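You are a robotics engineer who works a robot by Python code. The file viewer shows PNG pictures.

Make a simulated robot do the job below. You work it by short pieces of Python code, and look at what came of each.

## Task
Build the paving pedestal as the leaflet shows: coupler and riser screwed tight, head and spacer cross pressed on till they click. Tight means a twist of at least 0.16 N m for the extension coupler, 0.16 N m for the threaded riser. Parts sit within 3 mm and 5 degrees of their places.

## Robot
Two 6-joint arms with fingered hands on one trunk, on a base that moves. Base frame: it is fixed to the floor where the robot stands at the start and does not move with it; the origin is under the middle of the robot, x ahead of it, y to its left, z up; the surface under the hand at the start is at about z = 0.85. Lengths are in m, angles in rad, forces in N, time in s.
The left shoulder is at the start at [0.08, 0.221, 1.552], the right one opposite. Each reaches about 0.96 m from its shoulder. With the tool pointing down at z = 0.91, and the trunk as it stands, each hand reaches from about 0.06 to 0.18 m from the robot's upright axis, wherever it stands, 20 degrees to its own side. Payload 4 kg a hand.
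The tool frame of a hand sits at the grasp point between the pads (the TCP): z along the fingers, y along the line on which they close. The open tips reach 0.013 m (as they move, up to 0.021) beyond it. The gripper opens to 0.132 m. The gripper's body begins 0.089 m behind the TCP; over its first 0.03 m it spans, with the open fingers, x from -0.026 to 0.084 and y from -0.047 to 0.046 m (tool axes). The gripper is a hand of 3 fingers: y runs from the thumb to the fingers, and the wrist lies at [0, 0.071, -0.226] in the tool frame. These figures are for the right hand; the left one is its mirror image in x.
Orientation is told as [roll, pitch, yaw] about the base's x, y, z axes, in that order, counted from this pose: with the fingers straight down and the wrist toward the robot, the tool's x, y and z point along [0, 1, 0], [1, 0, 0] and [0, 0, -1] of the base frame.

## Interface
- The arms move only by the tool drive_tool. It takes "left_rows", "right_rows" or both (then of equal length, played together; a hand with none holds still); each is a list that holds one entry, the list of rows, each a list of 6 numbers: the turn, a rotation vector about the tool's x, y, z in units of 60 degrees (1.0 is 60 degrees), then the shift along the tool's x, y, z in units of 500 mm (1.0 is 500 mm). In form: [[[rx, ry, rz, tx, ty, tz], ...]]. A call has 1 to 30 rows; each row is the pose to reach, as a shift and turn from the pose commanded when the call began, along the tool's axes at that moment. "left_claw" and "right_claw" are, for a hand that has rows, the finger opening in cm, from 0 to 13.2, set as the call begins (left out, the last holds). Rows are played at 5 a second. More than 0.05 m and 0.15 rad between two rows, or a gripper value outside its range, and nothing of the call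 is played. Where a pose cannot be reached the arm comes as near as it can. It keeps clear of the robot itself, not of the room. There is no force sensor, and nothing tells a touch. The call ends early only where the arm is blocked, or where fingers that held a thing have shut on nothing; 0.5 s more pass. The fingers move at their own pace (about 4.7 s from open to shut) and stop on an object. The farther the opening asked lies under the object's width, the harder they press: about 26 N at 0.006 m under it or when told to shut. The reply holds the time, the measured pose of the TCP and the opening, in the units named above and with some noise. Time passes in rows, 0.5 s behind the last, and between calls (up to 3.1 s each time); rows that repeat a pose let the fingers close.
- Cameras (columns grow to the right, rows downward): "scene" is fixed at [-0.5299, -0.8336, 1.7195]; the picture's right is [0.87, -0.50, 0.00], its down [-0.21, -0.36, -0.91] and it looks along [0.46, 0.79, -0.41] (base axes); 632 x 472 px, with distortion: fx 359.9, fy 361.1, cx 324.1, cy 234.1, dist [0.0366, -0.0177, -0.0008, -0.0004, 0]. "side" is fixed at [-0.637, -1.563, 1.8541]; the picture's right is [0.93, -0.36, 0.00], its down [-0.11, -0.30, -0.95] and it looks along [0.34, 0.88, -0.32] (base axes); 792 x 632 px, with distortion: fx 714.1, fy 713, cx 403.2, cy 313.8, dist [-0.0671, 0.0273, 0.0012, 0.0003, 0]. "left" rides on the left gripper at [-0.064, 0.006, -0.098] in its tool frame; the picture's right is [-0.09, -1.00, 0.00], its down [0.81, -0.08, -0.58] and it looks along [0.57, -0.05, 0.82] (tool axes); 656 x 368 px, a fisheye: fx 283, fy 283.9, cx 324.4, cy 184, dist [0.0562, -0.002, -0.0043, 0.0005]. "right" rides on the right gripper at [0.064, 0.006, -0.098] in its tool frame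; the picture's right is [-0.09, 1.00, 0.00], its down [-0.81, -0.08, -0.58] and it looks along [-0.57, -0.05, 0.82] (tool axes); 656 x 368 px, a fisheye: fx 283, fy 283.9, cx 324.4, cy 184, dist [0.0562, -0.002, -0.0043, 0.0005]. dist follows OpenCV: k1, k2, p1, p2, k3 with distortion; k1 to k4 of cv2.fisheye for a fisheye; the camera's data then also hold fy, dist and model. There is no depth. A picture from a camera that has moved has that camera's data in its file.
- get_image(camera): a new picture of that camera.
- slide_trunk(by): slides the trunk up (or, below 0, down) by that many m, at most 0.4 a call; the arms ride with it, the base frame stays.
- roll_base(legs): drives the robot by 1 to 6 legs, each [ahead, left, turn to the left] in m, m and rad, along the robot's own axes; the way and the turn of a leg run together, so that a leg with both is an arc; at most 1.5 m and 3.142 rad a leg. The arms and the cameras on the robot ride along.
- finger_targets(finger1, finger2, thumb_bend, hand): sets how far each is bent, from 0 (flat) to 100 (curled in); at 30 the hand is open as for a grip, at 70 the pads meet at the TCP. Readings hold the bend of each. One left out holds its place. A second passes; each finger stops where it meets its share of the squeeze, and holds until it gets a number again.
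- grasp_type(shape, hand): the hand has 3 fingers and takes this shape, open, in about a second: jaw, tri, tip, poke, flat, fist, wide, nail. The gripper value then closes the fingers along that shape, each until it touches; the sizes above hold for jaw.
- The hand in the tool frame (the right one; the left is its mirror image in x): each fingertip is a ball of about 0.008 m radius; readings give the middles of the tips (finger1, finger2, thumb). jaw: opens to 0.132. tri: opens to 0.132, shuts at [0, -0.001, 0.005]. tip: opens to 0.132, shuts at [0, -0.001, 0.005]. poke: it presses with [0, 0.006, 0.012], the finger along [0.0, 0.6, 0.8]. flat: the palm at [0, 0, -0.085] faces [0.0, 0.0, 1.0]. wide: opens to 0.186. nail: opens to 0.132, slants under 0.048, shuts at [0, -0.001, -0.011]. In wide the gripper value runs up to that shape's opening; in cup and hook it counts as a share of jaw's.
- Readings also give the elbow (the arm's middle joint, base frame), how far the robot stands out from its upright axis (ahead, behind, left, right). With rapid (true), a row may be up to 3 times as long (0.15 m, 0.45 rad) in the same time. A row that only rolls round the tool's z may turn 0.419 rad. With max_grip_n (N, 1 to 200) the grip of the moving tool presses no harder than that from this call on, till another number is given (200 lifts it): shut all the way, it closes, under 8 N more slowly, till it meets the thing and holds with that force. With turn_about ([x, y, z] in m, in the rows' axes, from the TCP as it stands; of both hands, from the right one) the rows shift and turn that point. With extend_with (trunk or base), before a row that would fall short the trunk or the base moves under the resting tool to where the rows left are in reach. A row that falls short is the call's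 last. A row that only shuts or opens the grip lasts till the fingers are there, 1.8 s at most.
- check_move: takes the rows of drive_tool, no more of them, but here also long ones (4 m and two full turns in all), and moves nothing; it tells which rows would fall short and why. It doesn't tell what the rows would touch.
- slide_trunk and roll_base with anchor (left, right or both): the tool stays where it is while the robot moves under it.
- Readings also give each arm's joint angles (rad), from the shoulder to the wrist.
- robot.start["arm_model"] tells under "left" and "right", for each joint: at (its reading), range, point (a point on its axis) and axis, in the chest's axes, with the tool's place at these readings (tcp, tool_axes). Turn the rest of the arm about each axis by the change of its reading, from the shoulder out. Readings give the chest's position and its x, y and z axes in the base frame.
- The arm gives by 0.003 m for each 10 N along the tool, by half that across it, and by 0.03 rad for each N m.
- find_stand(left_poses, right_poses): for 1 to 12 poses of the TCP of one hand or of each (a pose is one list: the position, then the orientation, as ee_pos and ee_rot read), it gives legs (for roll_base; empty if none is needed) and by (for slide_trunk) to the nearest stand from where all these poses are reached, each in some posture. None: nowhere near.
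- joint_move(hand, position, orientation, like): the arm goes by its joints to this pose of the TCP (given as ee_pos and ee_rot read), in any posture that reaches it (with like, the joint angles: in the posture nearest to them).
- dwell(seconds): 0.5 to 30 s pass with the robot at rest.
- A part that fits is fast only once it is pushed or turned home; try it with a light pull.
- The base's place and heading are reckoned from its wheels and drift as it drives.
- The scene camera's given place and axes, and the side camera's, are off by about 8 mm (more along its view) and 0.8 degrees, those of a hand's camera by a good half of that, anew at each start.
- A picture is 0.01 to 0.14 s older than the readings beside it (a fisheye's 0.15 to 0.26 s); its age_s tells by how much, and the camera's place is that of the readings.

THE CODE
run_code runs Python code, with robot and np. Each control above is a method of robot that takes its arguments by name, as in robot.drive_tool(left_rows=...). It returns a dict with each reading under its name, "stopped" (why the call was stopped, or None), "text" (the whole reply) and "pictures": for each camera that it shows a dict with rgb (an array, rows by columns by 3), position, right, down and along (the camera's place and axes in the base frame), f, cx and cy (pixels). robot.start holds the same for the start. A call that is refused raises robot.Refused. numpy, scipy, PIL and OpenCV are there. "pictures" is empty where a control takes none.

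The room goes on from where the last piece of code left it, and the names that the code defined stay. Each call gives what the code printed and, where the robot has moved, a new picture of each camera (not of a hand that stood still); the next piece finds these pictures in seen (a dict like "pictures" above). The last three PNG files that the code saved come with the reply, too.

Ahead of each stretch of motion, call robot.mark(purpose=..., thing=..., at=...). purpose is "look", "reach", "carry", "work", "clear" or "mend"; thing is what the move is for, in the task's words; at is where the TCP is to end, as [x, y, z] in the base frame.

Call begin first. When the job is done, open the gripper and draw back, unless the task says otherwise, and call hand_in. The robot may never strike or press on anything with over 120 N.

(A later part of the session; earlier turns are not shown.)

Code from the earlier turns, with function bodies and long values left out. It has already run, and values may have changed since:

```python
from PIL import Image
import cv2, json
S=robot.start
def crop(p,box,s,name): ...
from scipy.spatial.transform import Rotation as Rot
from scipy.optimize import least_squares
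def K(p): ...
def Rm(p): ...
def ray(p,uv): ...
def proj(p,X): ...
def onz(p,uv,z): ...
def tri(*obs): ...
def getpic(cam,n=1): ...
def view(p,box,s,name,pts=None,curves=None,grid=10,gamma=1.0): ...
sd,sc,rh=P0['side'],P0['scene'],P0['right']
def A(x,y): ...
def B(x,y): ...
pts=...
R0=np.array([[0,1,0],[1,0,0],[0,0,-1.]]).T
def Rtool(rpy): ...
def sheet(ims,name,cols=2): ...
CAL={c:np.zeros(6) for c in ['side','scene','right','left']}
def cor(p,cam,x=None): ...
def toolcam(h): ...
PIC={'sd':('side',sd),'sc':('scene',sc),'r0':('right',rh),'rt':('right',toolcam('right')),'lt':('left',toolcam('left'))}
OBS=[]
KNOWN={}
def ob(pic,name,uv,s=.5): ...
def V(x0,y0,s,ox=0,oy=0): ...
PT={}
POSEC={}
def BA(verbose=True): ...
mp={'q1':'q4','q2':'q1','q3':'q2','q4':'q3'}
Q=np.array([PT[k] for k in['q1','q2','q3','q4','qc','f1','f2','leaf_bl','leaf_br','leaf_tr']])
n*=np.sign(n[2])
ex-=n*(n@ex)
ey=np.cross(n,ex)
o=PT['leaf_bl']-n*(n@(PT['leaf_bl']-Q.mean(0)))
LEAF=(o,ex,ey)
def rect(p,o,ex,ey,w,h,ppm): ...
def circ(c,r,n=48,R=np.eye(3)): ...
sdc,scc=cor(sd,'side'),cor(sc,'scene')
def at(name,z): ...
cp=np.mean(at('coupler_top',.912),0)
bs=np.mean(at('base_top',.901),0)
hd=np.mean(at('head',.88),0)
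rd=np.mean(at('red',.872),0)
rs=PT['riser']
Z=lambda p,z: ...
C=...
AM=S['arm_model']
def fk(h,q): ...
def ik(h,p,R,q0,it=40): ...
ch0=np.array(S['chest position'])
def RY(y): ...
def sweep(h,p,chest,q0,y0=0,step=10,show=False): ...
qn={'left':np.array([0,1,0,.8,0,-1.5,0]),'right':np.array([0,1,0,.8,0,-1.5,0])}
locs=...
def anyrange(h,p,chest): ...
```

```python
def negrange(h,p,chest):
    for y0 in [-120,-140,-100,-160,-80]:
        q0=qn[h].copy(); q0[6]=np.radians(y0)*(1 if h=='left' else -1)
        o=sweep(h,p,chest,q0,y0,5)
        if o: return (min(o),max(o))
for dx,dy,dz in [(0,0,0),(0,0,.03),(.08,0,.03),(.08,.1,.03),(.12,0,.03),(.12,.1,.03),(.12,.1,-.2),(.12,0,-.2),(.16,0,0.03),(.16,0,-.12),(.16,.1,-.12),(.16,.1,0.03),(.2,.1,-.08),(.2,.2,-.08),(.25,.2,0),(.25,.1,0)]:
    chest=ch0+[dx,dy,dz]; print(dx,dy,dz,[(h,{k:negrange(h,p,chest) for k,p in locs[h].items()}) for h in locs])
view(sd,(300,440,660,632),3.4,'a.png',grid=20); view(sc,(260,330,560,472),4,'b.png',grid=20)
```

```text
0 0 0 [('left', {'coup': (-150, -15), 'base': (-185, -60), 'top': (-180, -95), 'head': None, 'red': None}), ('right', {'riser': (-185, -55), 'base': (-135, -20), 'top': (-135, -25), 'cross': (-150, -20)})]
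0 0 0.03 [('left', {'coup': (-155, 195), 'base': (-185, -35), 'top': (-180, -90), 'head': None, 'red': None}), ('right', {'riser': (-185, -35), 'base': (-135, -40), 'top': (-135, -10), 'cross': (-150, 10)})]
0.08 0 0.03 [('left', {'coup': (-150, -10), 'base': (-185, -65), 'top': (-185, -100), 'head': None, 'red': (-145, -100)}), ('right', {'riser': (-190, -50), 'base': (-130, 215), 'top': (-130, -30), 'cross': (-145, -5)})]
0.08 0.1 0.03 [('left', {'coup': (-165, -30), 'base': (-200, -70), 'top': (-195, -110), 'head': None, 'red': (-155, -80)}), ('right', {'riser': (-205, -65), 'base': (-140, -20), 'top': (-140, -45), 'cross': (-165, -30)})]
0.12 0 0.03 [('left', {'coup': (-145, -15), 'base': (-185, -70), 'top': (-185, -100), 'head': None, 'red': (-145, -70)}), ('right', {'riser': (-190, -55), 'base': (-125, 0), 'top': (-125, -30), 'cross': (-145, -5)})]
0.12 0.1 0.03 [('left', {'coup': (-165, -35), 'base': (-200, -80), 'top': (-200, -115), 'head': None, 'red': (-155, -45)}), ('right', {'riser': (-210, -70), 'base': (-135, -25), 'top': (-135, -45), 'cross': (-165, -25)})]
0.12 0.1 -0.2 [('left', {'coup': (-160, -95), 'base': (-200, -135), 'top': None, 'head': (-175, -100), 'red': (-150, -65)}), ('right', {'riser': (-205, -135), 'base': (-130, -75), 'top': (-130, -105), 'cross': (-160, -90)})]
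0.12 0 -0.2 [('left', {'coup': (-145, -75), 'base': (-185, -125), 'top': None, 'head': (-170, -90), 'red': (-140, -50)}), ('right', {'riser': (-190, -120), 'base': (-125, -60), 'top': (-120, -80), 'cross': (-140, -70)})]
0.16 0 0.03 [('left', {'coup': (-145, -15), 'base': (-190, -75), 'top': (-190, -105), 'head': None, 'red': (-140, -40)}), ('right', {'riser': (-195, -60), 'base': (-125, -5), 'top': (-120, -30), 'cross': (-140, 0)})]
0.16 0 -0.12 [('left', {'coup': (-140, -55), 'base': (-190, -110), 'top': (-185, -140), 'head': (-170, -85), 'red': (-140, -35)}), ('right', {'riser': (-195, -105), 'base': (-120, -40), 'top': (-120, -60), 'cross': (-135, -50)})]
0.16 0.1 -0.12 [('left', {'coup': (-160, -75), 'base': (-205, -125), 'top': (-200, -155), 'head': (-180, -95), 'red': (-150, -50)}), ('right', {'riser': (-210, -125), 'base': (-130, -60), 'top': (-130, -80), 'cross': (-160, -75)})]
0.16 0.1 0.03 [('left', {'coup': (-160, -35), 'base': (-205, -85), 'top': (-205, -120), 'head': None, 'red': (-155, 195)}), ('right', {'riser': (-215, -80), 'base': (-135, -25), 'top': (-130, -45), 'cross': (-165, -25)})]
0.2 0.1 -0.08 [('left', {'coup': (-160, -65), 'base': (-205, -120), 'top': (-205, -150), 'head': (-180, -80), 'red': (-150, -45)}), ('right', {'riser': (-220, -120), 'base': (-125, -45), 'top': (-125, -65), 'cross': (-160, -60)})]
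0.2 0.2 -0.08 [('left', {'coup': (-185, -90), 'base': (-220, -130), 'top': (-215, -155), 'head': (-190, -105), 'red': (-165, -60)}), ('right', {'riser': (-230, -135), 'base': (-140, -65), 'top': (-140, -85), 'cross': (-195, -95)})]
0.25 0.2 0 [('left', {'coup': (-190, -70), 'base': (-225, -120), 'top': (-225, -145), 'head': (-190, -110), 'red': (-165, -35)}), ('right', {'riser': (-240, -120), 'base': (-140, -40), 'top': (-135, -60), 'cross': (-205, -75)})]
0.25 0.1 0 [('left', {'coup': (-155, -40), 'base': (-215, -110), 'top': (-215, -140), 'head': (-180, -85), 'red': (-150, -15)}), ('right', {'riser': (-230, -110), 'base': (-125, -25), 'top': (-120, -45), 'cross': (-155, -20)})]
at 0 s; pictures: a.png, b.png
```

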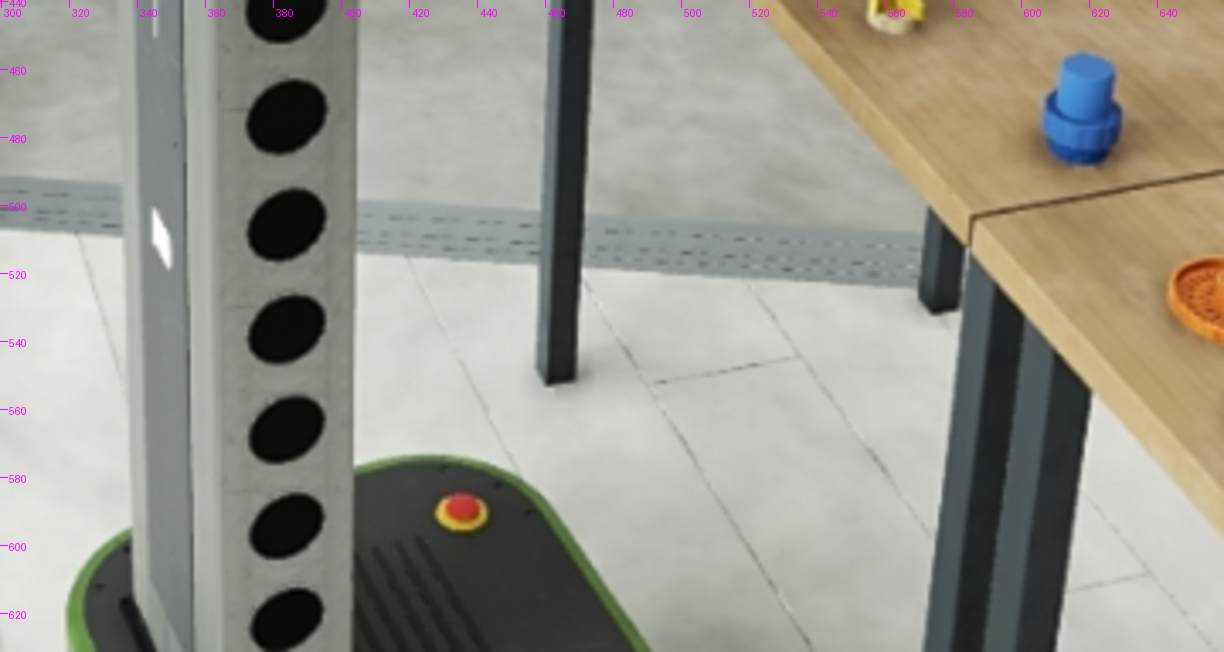

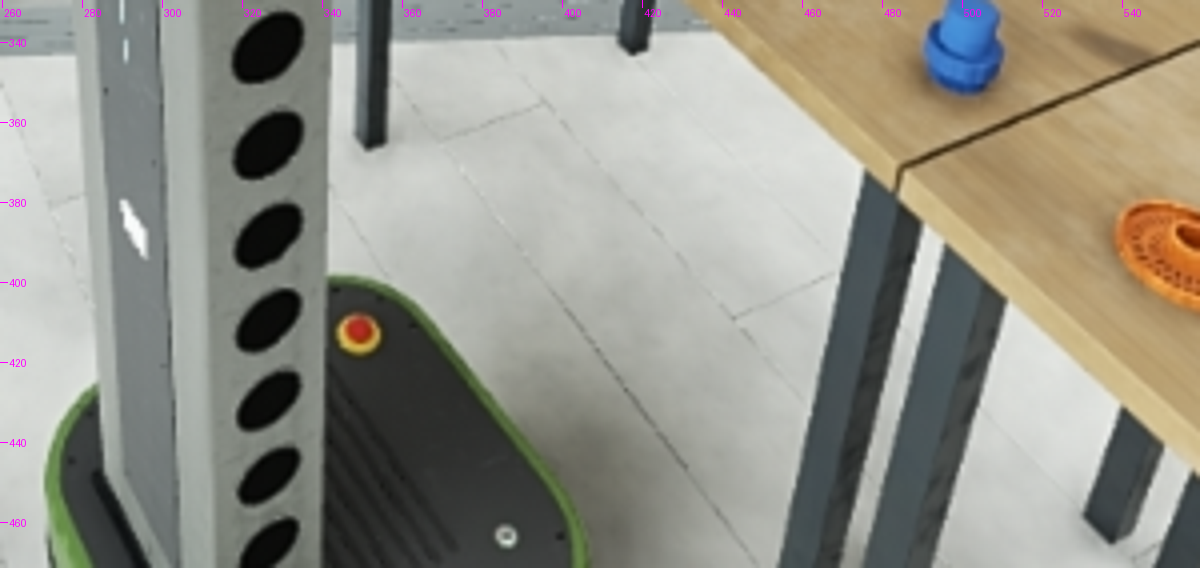

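```python
a=V(300,440,3.4); b=V(260,330,4)
X,e=tri((sdc,a(462,510)),(scc,b(359,331))); print('button',X,e)
for z in (X[2]-.02,):
    print(onz(scc,[b(340,277),b(410,300),b(500,410),b(575,500),b(590,560)],z)); print(onz(sdc,[a(430,455),a(540,492),a(650,650)],z))
print('leg far',onz(sdc,a(548,385),0),onz(scc,b(365,150),0))
CUR={h:(np.array(S[h+'_ee_pos']),Rtool([0,0,0])) for h in['left','right']}
LAST=S
def torows(h,poses):
    p0,Rr=CUR[h]; return [list(map(float,np.r_[Rot.from_matrix(Rr.T@R).as_rotvec()/np.radians(60),Rr.T@(np.array(p)-p0)/.5])) for p,R in poses]
def yawof(R): return np.degrees(Rot.from_matrix(R@R0.T).as_euler('xyz')[2])
def simpath(h,poses,chest,q0):
    q=np.array(q0); out=[]
    for p,R in poses:
        q,e=ik(h,np.array(p)-chest,R,q); out.append(np.r_[q,e])
    return np.array(out)
def ease(n,k=.25):
    t=np.linspace(0,1,n+1); v=np.minimum(1,np.minimum((t[:-1]+.5/n)/k,(1-t[:-1]-.5/n)/k)+.15); s=np.cumsum(v); return s/s[-1]
def line(p0,y0,p1,y1,n,k=.2): return [(np.array(p0)+(np.array(p1)-p0)*s,RY(y0+(y1-y0)*s)) for s in ease(n,k)]
chest=ch0+[0,0,.03]
pl=line(CUR['left'][0]+[0,0,.03],0,(.36,.40,1.05),-125,22); pr=line(CUR['right'][0]+[0,0,.03],0,(.296,-.34,1.06),-170,22)
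print(simpath('left',pl,chest,S['left_joint angles']).round(2)); print(simpath('right',pr,chest,S['right_joint angles']).round(2))
```

```text
button [0.1497 0.1306 0.2712] [array([ 0.3, -0.2]), array([-0.2,  0.2])]
[[ 0.1818  0.2183  0.2512]
 [ 0.2366  0.149   0.2512]
 [ 0.2403 -0.0167  0.2512]
 [ 0.2442 -0.1352  0.2512]
 [ 0.2161 -0.1894  0.2512]]
[[ 0.1612  0.236   0.2512]
 [ 0.2392  0.1474  0.2512]
 [ 0.2402 -0.0769  0.2512]]
leg far [[0.4672 0.5827 0.    ]] [[0.4669 0.579  0.    ]]
[[ 0.9   1.12  0.    0.48 -0.6  -1.99 -1.08  0.  ]
 [ 0.89  1.03  0.    0.65 -0.64 -2.01 -1.17  0.01]
 [ 0.88  0.93  0.    0.83 -0.68 -2.01 -1.29  0.02]
 [ 0.86  0.83  0.    1.   -0.72 -2.01 -1.41  0.01]
 [ 0.84  0.74  0.    1.15 -0.74 -2.01 -1.53  0.01]
 [ 0.82  0.65  0.    1.28 -0.76 -2.   -1.64  0.  ]
 [ 0.8   0.57  0.    1.39 -0.76 -1.96 -1.73  0.  ]
 [ 0.78  0.5   0.    1.49 -0.75 -1.92 -1.82  0.  ]
 [ 0.76  0.43  0.    1.58 -0.74 -1.88 -1.9   0.  ]
 [ 0.73  0.36  0.    1.67 -0.72 -1.83 -1.97  0.  ]
 [ 0.71  0.29  0.    1.74 -0.7  -1.78 -2.04  0.  ]
 [ 0.69  0.22  0.    1.81 -0.67 -1.73 -2.11  0.  ]
 [ 0.67  0.15  0.    1.88 -0.63 -1.68 -2.18  0.  ]
 [ 0.64  0.09  0.    1.93 -0.6  -1.63 -2.24  0.  ]
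 [ 0.62  0.02  0.    1.98 -0.56 -1.57 -2.3   0.  ]
 [ 0.59 -0.04  0.    2.03 -0.52 -1.51 -2.36  0.  ]
 [ 0.57 -0.1   0.    2.07 -0.48 -1.45 -2.42  0.  ]
 [ 0.54 -0.16  0.    2.1  -0.43 -1.39 -2.49  0.  ]
 [ 0.51 -0.21  0.    2.12 -0.39 -1.33 -2.55  0.  ]
 [ 0.49 -0.25  0.    2.14 -0.36 -1.29 -2.6   0.  ]
 [ 0.48 -0.28  0.    2.15 -0.34 -1.26 -2.63  0.  ]
 [ 0.47 -0.29  0.    2.16 -0.33 -1.25 -2.65  0.  ]]
[[-0.16  1.25  0.    0.03  0.14 -1.85  0.2   0.06]
 [-0.15  1.35  0.    0.16 -0.17  2.01 -0.    0.81]
 [-0.    1.23  0.    0.16 -1.36  2.01 -1.32  0.57]
 [ 0.2   2.16  0.    0.03 -2.3   1.69 -3.    0.91]
 [ 0.26  2.16  0.    0.03 -1.94  0.78 -3.    1.21]
 [ 0.4   2.16  0.    0.03 -0.96  1.51 -3.    1.29]
 [ 0.47  2.16  0.    0.03 -1.85  1.99 -3.    1.01]
 [ 0.44  2.16  0.    0.03 -2.26  1.19 -3.    1.1 ]
 [ 0.48  2.16  0.    0.03 -1.31  0.83 -3.    1.29]
 [ 0.57  2.16  0.    0.03 -0.96  1.8  -3.    1.29]
 [ 0.62  2.16  0.    0.03 -1.79  1.99 -3.    1.07]
 [ 0.62  2.16  0.    0.03 -2.2   1.33 -3.    1.11]
 [ 0.63  2.16  0.    0.03 -1.57  0.81 -3.    1.29]
 [ 0.7   2.16  0.    0.03 -0.87  1.39 -3.    1.35]
 [ 0.78  2.16  0.    0.03 -1.23  2.01 -3.    1.26]
 [ 0.82  2.16  0.    0.03 -1.94  1.89 -3.    1.12]
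 [ 0.85  2.16  0.    0.03 -2.1   1.24 -3.    1.21]
 [ 0.87  2.16  0.    0.03 -1.46  0.85 -3.    1.33]
 [ 0.93  2.16  0.    0.03 -0.85  1.37 -3.    1.39]
 [ 1.01  2.16  0.    0.03 -1.07  2.01 -3.    1.35]
 [ 1.08  2.16  0.    0.03 -1.71  1.99 -3.    1.23]
 [ 1.11  2.16  0.    0.03 -2.1   1.51 -3.    1.21]]
at 0 s; pictures: none, as the robot has not moved
```

```python
def chestT(r=None):
    r=r or LAST; Rc=np.array(r['chest axes']).T; u,s,vt=np.linalg.svd(Rc); return np.array(r['chest position']),u@vt
def FK(h,q,r=None):
    c,Rc=chestT(r); p,R,_,_=fk(h,q); u,s,vt=np.linalg.svd(Rc@R); return c+Rc@p,u@vt
def IK(h,p,R,q0=None,r=None):
    c,Rc=chestT(r)
    if q0 is None:
        q0=qn[h].copy(); y=yawof(R); y=y-360 if y>60 else y; q0[6]=np.clip(np.radians(y),-2.8,2.8)*(1 if h=='left' else -1)
    return ik(h,Rc.T@(np.array(p)-c),Rc.T@R,q0,80)
def resample(dense,n=None,vmax=.04,wmax=.13,k=.2):
    d=[0]+[max(np.linalg.norm(b[0]-a[0])/vmax,Rot.from_matrix(a[1].T@b[1]).magnitude()/wmax) for a,b in zip(dense[:-1],dense[1:])]
    s=np.cumsum(d)+1e-9*np.arange(len(d))
    if n is None:
        n=1
        while np.diff(np.r_[0,ease(n,k)]).max()*s[-1]>1: n+=1
    out=[]
    for u in ease(n,k)*s[-1]:
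        i=min(max(np.searchsorted(s,u),1),len(s)-1); f=(u-s[i-1])/(s[i]-s[i-1]); a,b=dense[i-1],dense[i]
        out.append((a[0]+(b[0]-a[0])*f,a[1]@Rot.from_rotvec(f*Rot.from_matrix(a[1].T@b[1]).as_rotvec()).as_matrix()))
    return out
def jdense(h,p,R):
    q0=np.array(LAST[h+'_joint angles']); q1,e=IK(h,p,R); print(h,q1,e); assert e<1e-3
    D=[FK(h,q0+(q1-q0)*s) for s in np.linspace(0,1,100)]; dp=CUR[h][0]-D[0][0]
    D=[(a+dp*(1-s),b) for (a,b),s in zip(D,np.linspace(0,1,100))]; D[-1]=(np.array(p,float),R); return D
def show(poses):
    for p,R in poses: print(p.round(3),np.degrees(Rot.from_matrix(R@R0.T).as_euler('xyz')).round(0))
pr=resample(jdense('right',(.30,-.36,1.03),RY(-170)),wmax=.14); pl=resample(jdense('left',(.345,.39,1.04),RY(-125)),n=len(pr))
show(pr); show(pl)
print(robot.check_move(left_rows=[torows('left',pl)],right_rows=[torows('right',pr)])['text'])
```

```text
right [ 0.7892 -0.441   0.      2.2954  0.562  -1.4326  2.2208] 4.1470818438217223e-07
left [ 0.4606 -0.3254  0.      2.2458 -0.3251 -1.2998 -2.6558] 1.2841300714855003e-06
[ 0.677 -0.113  1.067] [-0. -1. -2.]
[ 0.682 -0.125  1.058] [-1. -2. -5.]
[ 0.687 -0.144  1.045] [-2. -3. -9.]
[ 0.691 -0.168  1.03 ] [ -3.  -6. -15.]
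[ 0.692 -0.197  1.012] [ -4.  -8. -23.]
[ 0.689 -0.226  0.997] [ -4. -10. -30.]
[ 0.682 -0.254  0.982] [ -5. -13. -38.]
[ 0.671 -0.281  0.97 ] [ -4. -14. -45.]
[ 0.658 -0.306  0.959] [ -4. -16. -53.]
[ 0.641 -0.329  0.95 ] [ -3. -17. -61.]
[ 0.621 -0.349  0.942] [ -2. -18. -69.]
[ 0.599 -0.367  0.936] [ -1. -19. -77.]
[ 0.575 -0.383  0.932] [  0. -19. -85.]
[ 0.549 -0.395  0.93 ] [  1. -19. -93.]
[ 0.522 -0.405  0.929] [   2.  -18. -101.]
[ 0.495 -0.411  0.931] [   3.  -17. -109.]
[ 0.468 -0.414  0.935] [   4.  -16. -117.]
[ 0.44  -0.414  0.941] [   5.  -15. -125.]
[ 0.414 -0.412  0.949] [   5.  -13. -133.]
[ 0.388 -0.406  0.959] [   5.  -11. -140.]
[ 0.364 -0.398  0.972] [   4.   -8. -147.]
[ 0.341 -0.388  0.988] [   3.   -6. -155.]
[ 0.324 -0.378  1.002] [   2.   -4. -161.]
[ 0.312 -0.37   1.015] [   1.   -2. -165.]
[ 0.304 -0.364  1.024] [   0.   -1. -168.]
[ 0.3  -0.36  1.03] [   0.    0. -170.]
[0.445 0.774 1.17 ] [-0. -1. -1.]
[0.451 0.768 1.161] [-1. -1. -4.]
[0.459 0.758 1.149] [-1. -3. -7.]
[0.468 0.746 1.133] [ -2.  -4. -11.]
[0.477 0.729 1.115] [ -2.  -6. -17.]
[0.484 0.712 1.098] [ -3.  -7. -22.]
[0.489 0.693 1.082] [ -3.  -9. -28.]
[0.492 0.674 1.068] [ -3. -10. -33.]
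[0.494 0.654 1.054] [ -3. -11. -39.]
[0.493 0.634 1.042] [ -2. -12. -45.]
[0.491 0.613 1.032] [ -2. -13. -51.]
[0.487 0.593 1.022] [ -1. -13. -57.]
[0.481 0.573 1.014] [ -0. -13. -62.]
[0.474 0.553 1.008] [  0. -13. -68.]
[0.465 0.533 1.003] [  1. -13. -74.]
[0.455 0.514 0.999] [  1. -12. -80.]
[0.444 0.495 0.998] [  2. -11. -86.]
[0.432 0.478 0.998] [  2. -10. -91.]
[0.419 0.461 1.   ] [  2.  -9. -97.]
[0.406 0.445 1.003] [   2.   -8. -103.]
[0.391 0.43  1.009] [   2.   -6. -108.]
[0.377 0.416 1.017] [   2.   -4. -114.]
[0.365 0.405 1.024] [   1.   -3. -118.]
[0.355 0.398 1.031] [   1.   -1. -121.]
[0.349 0.393 1.037] [   0.   -1. -124.]
[0.345 0.39  1.04 ] [   0.    0. -125.]
every row is in reach
left fingertips at the last pose, as now bent (base frame): [[0.29, 0.334, 1.035], [0.31, 0.32, 1.035], [0.385, 0.449, 1.036]]
right fingertips at the last pose, as now bent (base frame): [[0.226, -0.387, 1.027], [0.222, -0.363, 1.027], [0.371, -0.349, 1.028]]
at 0 s; pictures: scene, side
```

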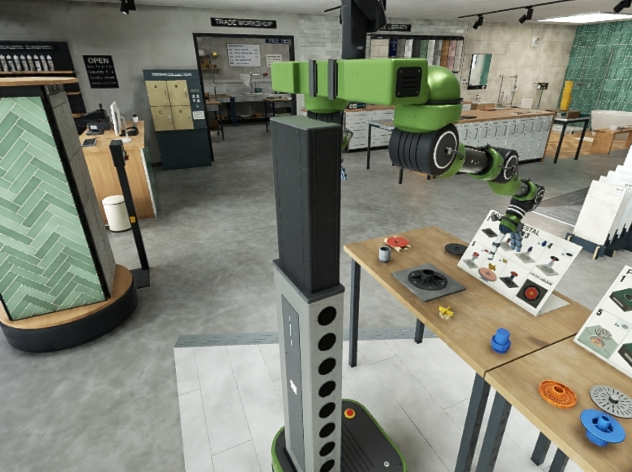

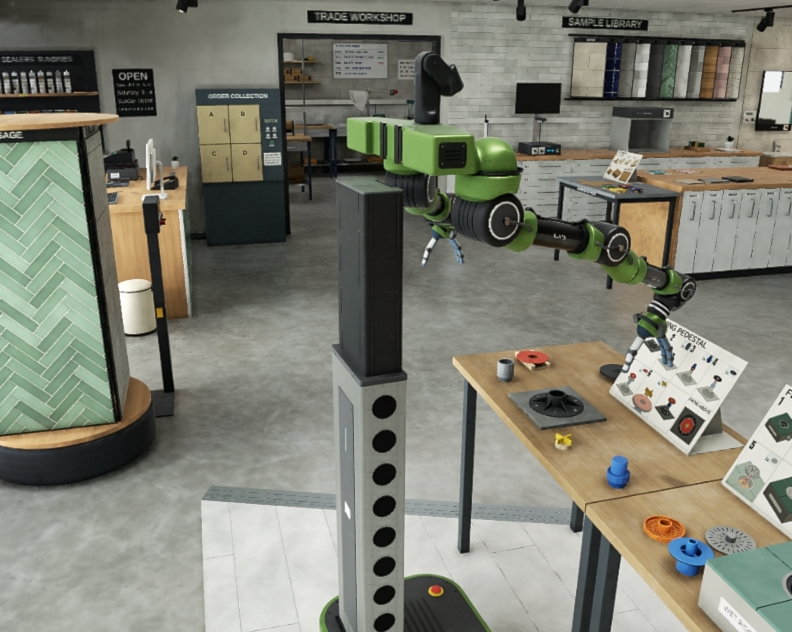

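```python
JI=[0,1,3,4,5,6]
def q7(x): q=np.zeros(7); q[JI]=x; return q
def optdense(h,ref,R1,N=14,q1=None,wrot=.15):
    # ref(s)->position reference; ends at orientation R1
    q0=np.array(LAST[h+'_joint angles']); q1,e=IK(h,ref(1.),R1,q1); assert e<1e-3,(q1,e)
    lo,hi=np.array(AM[h]['range'])[JI].T; lo=lo+.05; hi=hi-.05; ss=np.linspace(0,1,N+1)
    x0=np.clip(np.array([(q0+(q1-q0)*s)[JI] for s in ss[1:-1]]),lo+1e-3,hi-1e-3)
    def f(x):
        Q=np.r_[[q0[JI]],x.reshape(-1,6),[q1[JI]]]; F=[FK(h,q7(q)) for q in Q]
        r=[(.3*np.diff(Q,2,axis=0)).ravel(),np.ravel([F[i][0]-ref(ss[i]) for i in range(1,N)])*1.0,np.ravel([Rot.from_matrix(F[i+1][1]@F[i][1].T).as_rotvec() for i in range(N)])*.5,np.ravel([F[i][1][:2,2] for i in range(1,N)])*wrot]
        return np.concatenate(r)
    s=least_squares(f,x0.ravel(),bounds=(np.tile(lo,N-1),np.tile(hi,N-1)),max_nfev=12)
    Q=np.r_[[q0[JI]],s.x.reshape(-1,6),[q1[JI]]]
    from scipy.interpolate import PchipInterpolator
    sp=PchipInterpolator(ss,Q); tt=np.linspace(0,1,100); D=[FK(h,q7(sp(t))) for t in tt]; dp=CUR[h][0]-D[0][0]
    D=[(a+dp*(1-t),b) for (a,b),t in zip(D,tt)]; D[-1]=(np.array(ref(1.)),R1); return D
def lin(a,b): a=np.array(a,float);b=np.array(b,float); return lambda s:a+(b-a)*s
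pr=resample(optdense('right',lin(CUR['right'][0],(.30,-.36,1.03)),RY(-170)),wmax=.14); pl=resample(optdense('left',lin(CUR['left'][0],(.345,.39,1.04)),RY(-125)),n=len(pr))
show(pr); show(pl)
print(robot.check_move(left_rows=[torows('left',pl)],right_rows=[torows('right',pr)])['text'])
```

```text
[ 0.675 -0.107  1.069] [-0. -0. -2.]
[ 0.676 -0.108  1.063] [-0. -0. -6.]
[ 0.677 -0.11   1.055] [ -0.  -1. -11.]
[ 0.678 -0.114  1.043] [  0.  -1. -17.]
[ 0.675 -0.119  1.031] [  0.  -2. -25.]
[ 0.668 -0.126  1.02 ] [  1.  -2. -33.]
[ 0.656 -0.133  1.014] [  2.  -3. -41.]
[ 0.64  -0.143  1.012] [  2.  -3. -49.]
[ 0.618 -0.155  1.015] [  3.  -3. -57.]
[ 0.592 -0.169  1.022] [  3.  -2. -65.]
[ 0.563 -0.185  1.032] [  3.  -2. -73.]
[ 0.534 -0.203  1.042] [  3.  -1. -81.]
[ 0.506 -0.22   1.049] [  2.  -1. -89.]
[ 0.482 -0.234  1.052] [  2.  -1. -97.]
[ 0.461 -0.248  1.051] [   2.   -0. -105.]
[ 0.441 -0.262  1.049] [   1.   -0. -113.]
[ 0.422 -0.276  1.046] [   1.    0. -121.]
[ 0.403 -0.29   1.043] [   1.    0. -129.]
[ 0.383 -0.304  1.04 ] [   0.    0. -137.]
[ 0.364 -0.318  1.037] [   0.    0. -145.]
[ 0.344 -0.332  1.035] [   0.    0. -153.]
[ 0.327 -0.343  1.033] [   0.    0. -159.]
[ 0.314 -0.352  1.031] [   0.    0. -164.]
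[ 0.305 -0.357  1.03 ] [  -0.    0. -168.]
[ 0.3  -0.36  1.03] [   0.    0. -170.]
[0.442 0.776 1.171] [ 0. -0. -1.]
[0.443 0.775 1.165] [ 0. -0. -4.]
[0.443 0.771 1.157] [ 1. -1. -8.]
[0.441 0.761 1.149] [  1.  -0. -13.]
[0.44  0.746 1.144] [  1.  -0. -19.]
[0.436 0.727 1.14 ] [  0.  -0. -24.]
[0.43  0.703 1.137] [  0.  -0. -30.]
[0.424 0.68  1.134] [  0.  -0. -36.]
[0.417 0.657 1.13 ] [ -0.  -0. -42.]
[0.41  0.636 1.125] [ -0.  -0. -48.]
[0.404 0.616 1.12 ] [ -0.  -0. -54.]
[0.398 0.597 1.114] [ -0.   0. -60.]
[0.393 0.579 1.107] [  0.   0. -65.]
[0.389 0.56  1.101] [  0.   0. -71.]
[0.384 0.542 1.094] [ -0.   0. -77.]
[0.379 0.524 1.087] [ -0.   0. -83.]
[0.375 0.505 1.08 ] [ -0.   0. -89.]
[0.37  0.487 1.074] [ -0.   0. -95.]
[0.366 0.468 1.067] [  -0.    0. -100.]
[0.361 0.45  1.061] [  -0.   -0. -106.]
[0.356 0.431 1.054] [  -0.   -0. -112.]
[0.352 0.415 1.048] [  -0.   -0. -117.]
[0.349 0.403 1.044] [  -0.   -0. -121.]
[0.346 0.395 1.042] [  -0.   -0. -124.]
[0.345 0.39  1.04 ] [   0.    0. -125.]
right hand would fall short: row 25 (row 25: the arm would meet the robot's body; short by 0.003 m and 0.017 rad; the last pose is in reach with the trunk moved by -0.05 m; with extend_with the robot looks for a place from which the rows are in reach)
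left fingertips at the last pose, as now bent (base frame): [[0.29, 0.334, 1.035], [0.31, 0.32, 1.035], [0.385, 0.449, 1.036]]
right fingertips at the last pose, as now bent (base frame): [[0.226, -0.387, 1.027], [0.222, -0.363, 1.027], [0.371, -0.349, 1.028]]
at 0 s; pictures: scene, side
```

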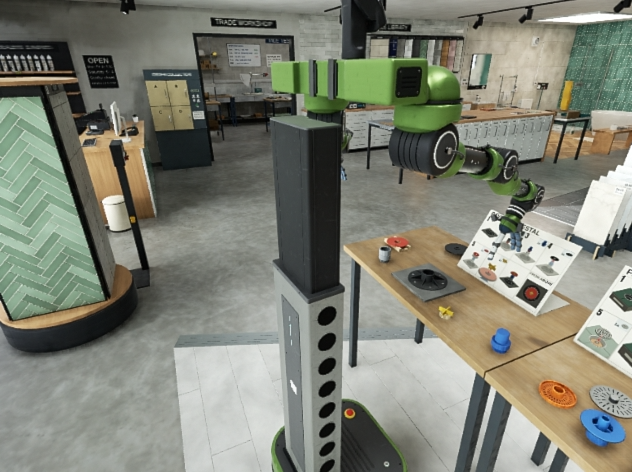

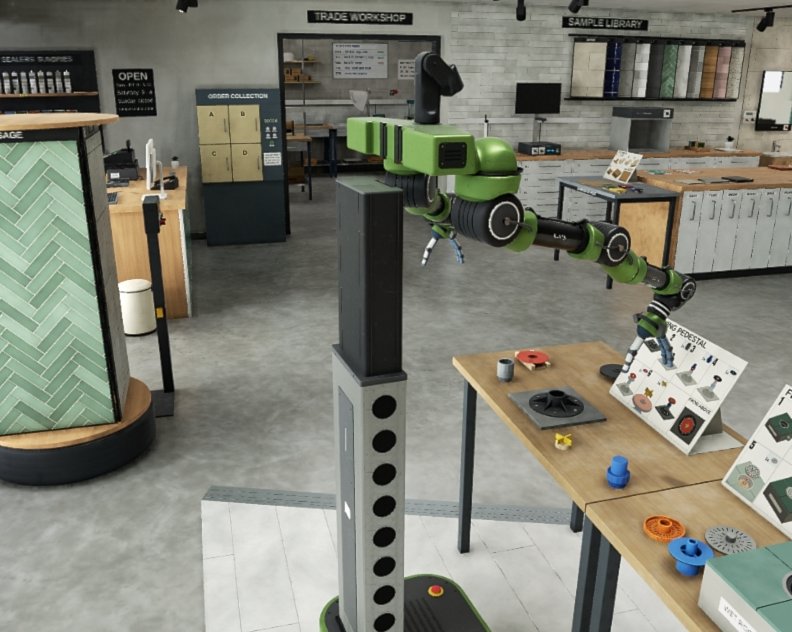

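```python
def vcam(h,p,R):
    t=cor(toolcam(h),h); q=dict(t); q['position']=np.array(p)+R@t['position']
    for k in['right','down','along']: q[k]=R@t[k]
    return q
T={'coup':(.503,.378,.92),'base':(.547,.132,.9),'top':(.547,.132,.96),'head':(.872,.258,.88),'red':(.673,.482,.875),'riser':(.456,-.298,.9),'cross':(.435,-.079,.88)}
for h,p,y in [('left',(.49,.40,1.02),-80),('left',(.49,.40,1.02),-100),('left',(.49,.40,1.02),-120),('right',(.456,-.28,1.0),-130),('right',(.456,-.28,1.0),-145),('right',(.456,-.28,1.0),-160)]:
    c=vcam(h,p,RY(y)); print(h,y,{k:proj(c,v)[0].round().tolist() for k,v in T.items()})
pr=resample(optdense('right',lin(CUR['right'][0],(.46,-.285,1.0)),RY(-135)),wmax=.14); pl=resample(optdense('left',lin(CUR['left'][0],(.495,.395,1.01)),RY(-95)),n=len(pr))
show(pr); show(pl)
print(robot.check_move(left_rows=[torows('left',pl)],right_rows=[torows('right',pr)])['text'])
```

```text
left -80 {'coup': [297.0, 109.0], 'base': [60.0, 99.0], 'top': [17.0, 125.0], 'head': [185.0, 295.0], 'red': [352.0, 245.0], 'riser': [-87.0, 26.0], 'cross': [-30.0, -3.0]}
left -100 {'coup': [303.0, 119.0], 'base': [97.0, 176.0], 'top': [65.0, 210.0], 'head': [263.0, 320.0], 'red': [407.0, 231.0], 'riser': [-53.0, 153.0], 'cross': [-11.0, 114.0]}
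left -120 {'coup': [311.0, 126.0], 'base': [150.0, 233.0], 'top': [128.0, 271.0], 'head': [344.0, 325.0], 'red': [457.0, 203.0], 'riser': [14.0, 251.0], 'cross': [41.0, 207.0]}
right -130 {'coup': [88.0, 334.0], 'base': [86.0, 274.0], 'top': [66.0, 307.0], 'head': [-39.0, 189.0], 'red': [34.0, 290.0], 'riser': [340.0, 89.0], 'cross': [210.0, 242.0]}
right -145 {'coup': [158.0, 368.0], 'base': [145.0, 312.0], 'top': [131.0, 346.0], 'head': [14.0, 258.0], 'red': [101.0, 336.0], 'riser': [335.0, 85.0], 'cross': [252.0, 259.0]}
right -160 {'coup': [231.0, 389.0], 'base': [207.0, 338.0], 'top': [199.0, 371.0], 'head': [77.0, 310.0], 'red': [173.0, 368.0], 'riser': [328.0, 83.0], 'cross': [297.0, 268.0]}
[ 0.674 -0.107  1.07 ] [-0.  0. -2.]
[ 0.675 -0.11   1.065] [-0.  0. -6.]
[ 0.675 -0.114  1.058] [ -0.   0. -12.]
[ 0.674 -0.12   1.048] [ -1.   0. -20.]
[ 0.672 -0.126  1.037] [ -1.   0. -28.]
[ 0.666 -0.133  1.026] [ -1.   0. -36.]
[ 0.657 -0.141  1.019] [ -1.  -0. -44.]
[ 0.644 -0.15   1.015] [ -0.  -0. -52.]
[ 0.625 -0.162  1.016] [ -0.  -0. -60.]
[ 0.602 -0.177  1.021] [  0.  -0. -68.]
[ 0.578 -0.192  1.028] [ -0.  -0. -75.]
[ 0.556 -0.206  1.03 ] [  0.  -0. -83.]
[ 0.539 -0.219  1.028] [  0.  -0. -91.]
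[ 0.524 -0.23   1.024] [  0.  -0. -99.]
[ 0.51  -0.242  1.019] [   0.   -0. -107.]
[ 0.496 -0.254  1.013] [   0.   -0. -115.]
[ 0.483 -0.266  1.008] [   0.   -0. -123.]
[ 0.472 -0.275  1.004] [   0.   -0. -129.]
[ 0.464 -0.282  1.001] [  -0.   -0. -133.]
[ 0.46  -0.285  1.   ] [   0.    0. -135.]
[0.444 0.775 1.171] [ 0. -0. -1.]
[0.447 0.772 1.163] [ 1. -1. -4.]
[0.452 0.763 1.153] [ 1. -1. -9.]
[0.458 0.747 1.143] [  1.  -0. -14.]
[0.463 0.727 1.135] [  0.  -0. -20.]
[0.465 0.703 1.127] [  0.  -0. -25.]
[0.466 0.676 1.12 ] [  0.   0. -31.]
[0.467 0.648 1.114] [  0.   0. -36.]
[0.468 0.621 1.106] [  0.   0. -42.]
[0.47  0.596 1.097] [  0.   0. -47.]
[0.472 0.572 1.088] [  0.   0. -53.]
[0.475 0.549 1.077] [  0.   0. -59.]
[0.478 0.525 1.067] [  0.   0. -64.]
[0.481 0.502 1.057] [  0.   0. -70.]
[0.484 0.479 1.046] [ -0.   0. -75.]
[0.488 0.456 1.036] [ -0.   0. -81.]
[0.491 0.432 1.026] [ -0.   0. -86.]
[0.493 0.414 1.018] [ -0.   0. -91.]
[0.494 0.401 1.013] [ -0.   0. -93.]
[0.495 0.395 1.01 ] [  0.   0. -95.]
every row is in reach
left fingertips at the last pose, as now bent (base frame): [[0.474, 0.32, 1.005], [0.498, 0.318, 1.005], [0.499, 0.467, 1.006]]
right fingertips at the last pose, as now bent (base frame): [[0.413, -0.348, 0.997], [0.396, -0.331, 0.997], [0.51, -0.234, 0.997]]
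at 0 s; pictures: scene, side
```

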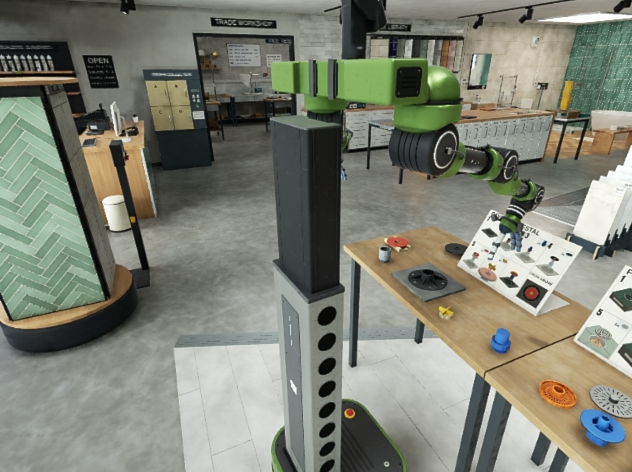

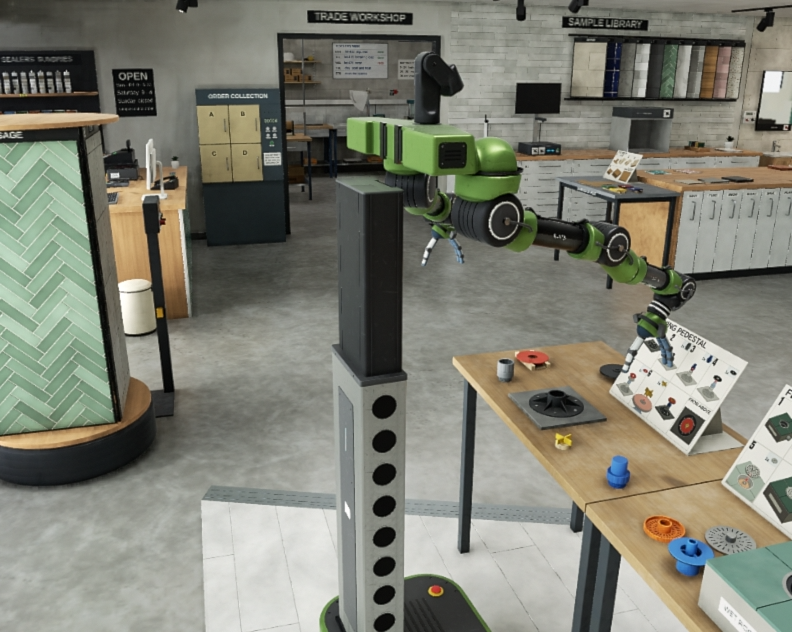

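```python
LOG=[]
def rep(r,hs=('left','right')):
    print('t',r['t'],'stopped',r['stopped'],'chest',r['chest position'])
    for h in hs:
        R=Rtool(r[h+'_ee_rot']); print(h,np.array(r[h+'_ee_pos']),'yaw %.1f'%yawof(R),'err mm',((np.array(r[h+'_ee_pos'])-CUR[h][0])*1e3).round(1),'mrad',(Rot.from_matrix(R@CUR[h][1].T).as_rotvec()*1e3).round(0),'open',r[h+'_opening'],'tips',(np.array(r[h+'_fingertips'])*1e3).round(1).tolist(),'q',r[h+'_joint angles'])
def go(left=None,right=None,quiet=False,**kw):
    global LAST
    a=dict(kw)
    if left: a['left_rows']=[torows('left',left)]
    if right: a['right_rows']=[torows('right',right)]
    r=robot.drive_tool(**a); LAST=r
    if left: CUR['left']=(np.array(left[-1][0],float),left[-1][1])
    if right: CUR['right']=(np.array(right[-1][0],float),right[-1][1])
    LOG.append((dict(CUR),r))
    if r['stopped']: print('STOP',r['text'][:600])
    if not quiet: rep(r,[h for h,v in(('left',left),('right',right)) if v])
    return r
robot.mark(purpose='reach',thing='extension coupler (left hand) and threaded riser (right hand)',at=[.495,.395,1.01])
r=go(pl,pr,left_claw=8.5,right_claw=8.5); print(r['text']); print(r['pictures'].keys())
```

```text
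t 5.2 stopped None chest [0.0026, 0.0005, 1.5556]
left [0.4929 0.3914 1.0101] yaw -94.9 err mm [-2.1 -3.6  0.1] mrad [-3.  3.  1.] open 0.084 tips [[-11.5, 50.7, 4.5], [12.6, 49.8, 4.8], [0.5, -52.0, 3.6]] q [0.246, 0.105, 0.0, 1.723, -0.651, -1.564, -1.99]
right [ 0.4582 -0.2864  1.0012] yaw -135.0 err mm [-1.8 -1.4  1.2] mrad [-1.  9.  0.] open 0.0862 tips [[12.0, 50.2, 6.0], [-11.7, 50.9, 5.9], [-0.3, -51.2, 4.8]] q [0.339, -0.082, 0.0, 1.909, 0.616, -1.501, 2.079]
t: 5.2
left_ee_pos: [0.4929, 0.3914, 1.0101]
left_ee_rot: [-0.003, -0.003, -1.657]
left_opening: 0.084
left_shape: jaw
left_bend: [45.0, 45.0, 45.0]
left_fingertips: [[-0.0115, 0.0507, 0.0045], [0.0126, 0.0498, 0.0048], [0.0005, -0.052, 0.0036]]
left_joint angles: [0.246, 0.105, 0.0, 1.723, -0.651, -1.564, -1.99]
left_elbow: [0.1537, 0.2404, 1.1823]
right_ee_pos: [0.4582, -0.2864, 1.0012]
right_ee_rot: [-0.006, -0.007, -2.356]
right_opening: 0.0862
right_shape: jaw
right_bend: [44.0, 44.0, 44.0]
right_fingertips: [[0.012, 0.0502, 0.006], [-0.0117, 0.0509, 0.0059], [-0.0003, -0.0512, 0.0048]]
right_joint angles: [0.339, -0.082, 0.0, 1.909, 0.616, -1.501, 2.079]
right_elbow: [0.0875, -0.2226, 1.1768]
left joints allow a turn about the tool's z of: [0.873, -0.698]
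right joints allow a turn about the tool's z of: [0.698, -0.698]
trunk travel left (down, up): [-0.804, 0.036]
robot x, y, heading: [0.0013, 0.0011, 0.004]
stands out: [0.541, 0.29, 0.47, 0.399]
chest position: [0.0026, 0.0005, 1.5556]
chest axes: [[1.0, 0.0, -0.0018], [0.0, 1.0, -0.0001], [0.0018, 0.0001, 1.0]]
dict_keys([])
at 5 s; pictures: scene, right, left, side
```

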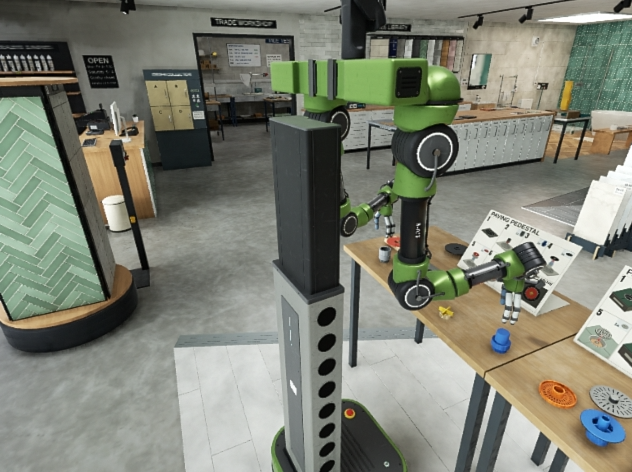

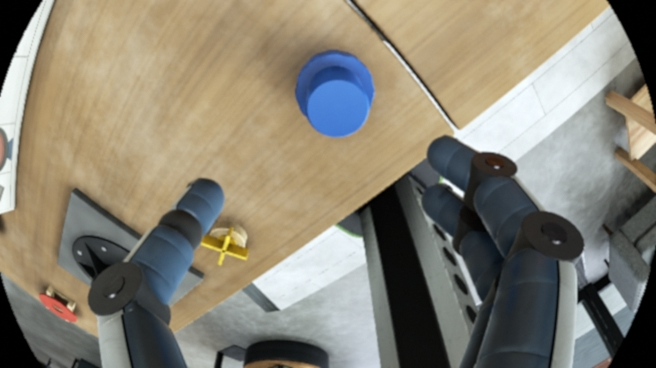

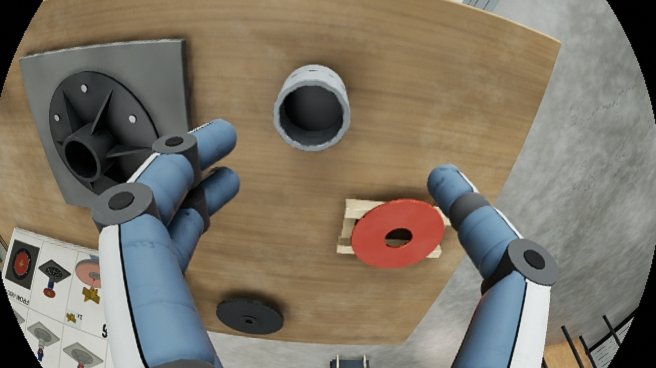

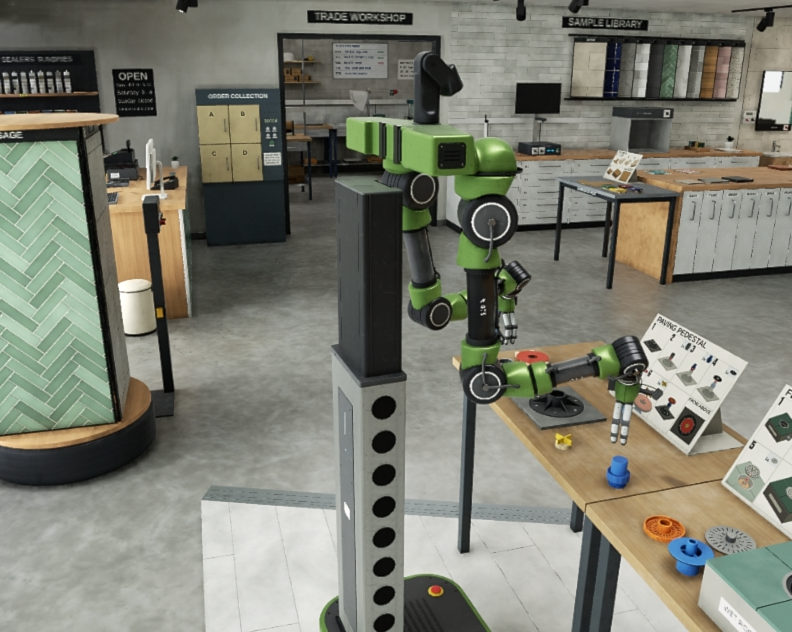

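```python
l1=getpic('left',4); r1=getpic('right',4); PIC['l1']=('left',l1); PIC['r1']=('right',r1); R1=LAST
def toolof(p,h):
    t=toolcam(h); R=Rm(p)@Rm(t).T; return p['position']-R@t['position'],R
for h,p in(('left',l1),('right',r1)):
    a,R=toolof(p,h); print(a,LAST[h+'_ee_pos'],Rot.from_matrix(R@R0.T).as_euler('xyz'),LAST[h+'_ee_rot'],seen[h]['position'],p['position'])
def PC(k): return cor(PIC[k][1],PIC[k][0],CAL[PIC[k][0]]+POSEC.get(k,0))
allp=[PT[k] for k in PT if k not in KNOWN]
view(l1,(0,20,210,230),6,'a.png',pts=proj(PC('l1'),allp),gamma=.7); view(l1,(200,50,470,350),4,'b.png',pts=proj(PC('l1'),allp),gamma=.8); view(r1,(0,160,270,350),5,'c.png',pts=proj(PC('r1'),allp))
```

```text
[0.4924 0.3917 1.01  ] [0.4929, 0.3914, 1.0101] [-0.0027 -0.0046 -1.6591] [-0.003, -0.003, -1.657] [0.4284 0.3918 1.1082] [0.4284 0.3918 1.1082]
[ 0.4575 -0.287   1.0033] [0.4582, -0.2864, 1.0012] [-0.0039 -0.0075 -2.3554] [-0.006, -0.007, -2.356] [ 0.4993 -0.3362  1.1011] [ 0.4993 -0.3362  1.1011]
at 5 s; pictures: a.png, b.png, c.png
```

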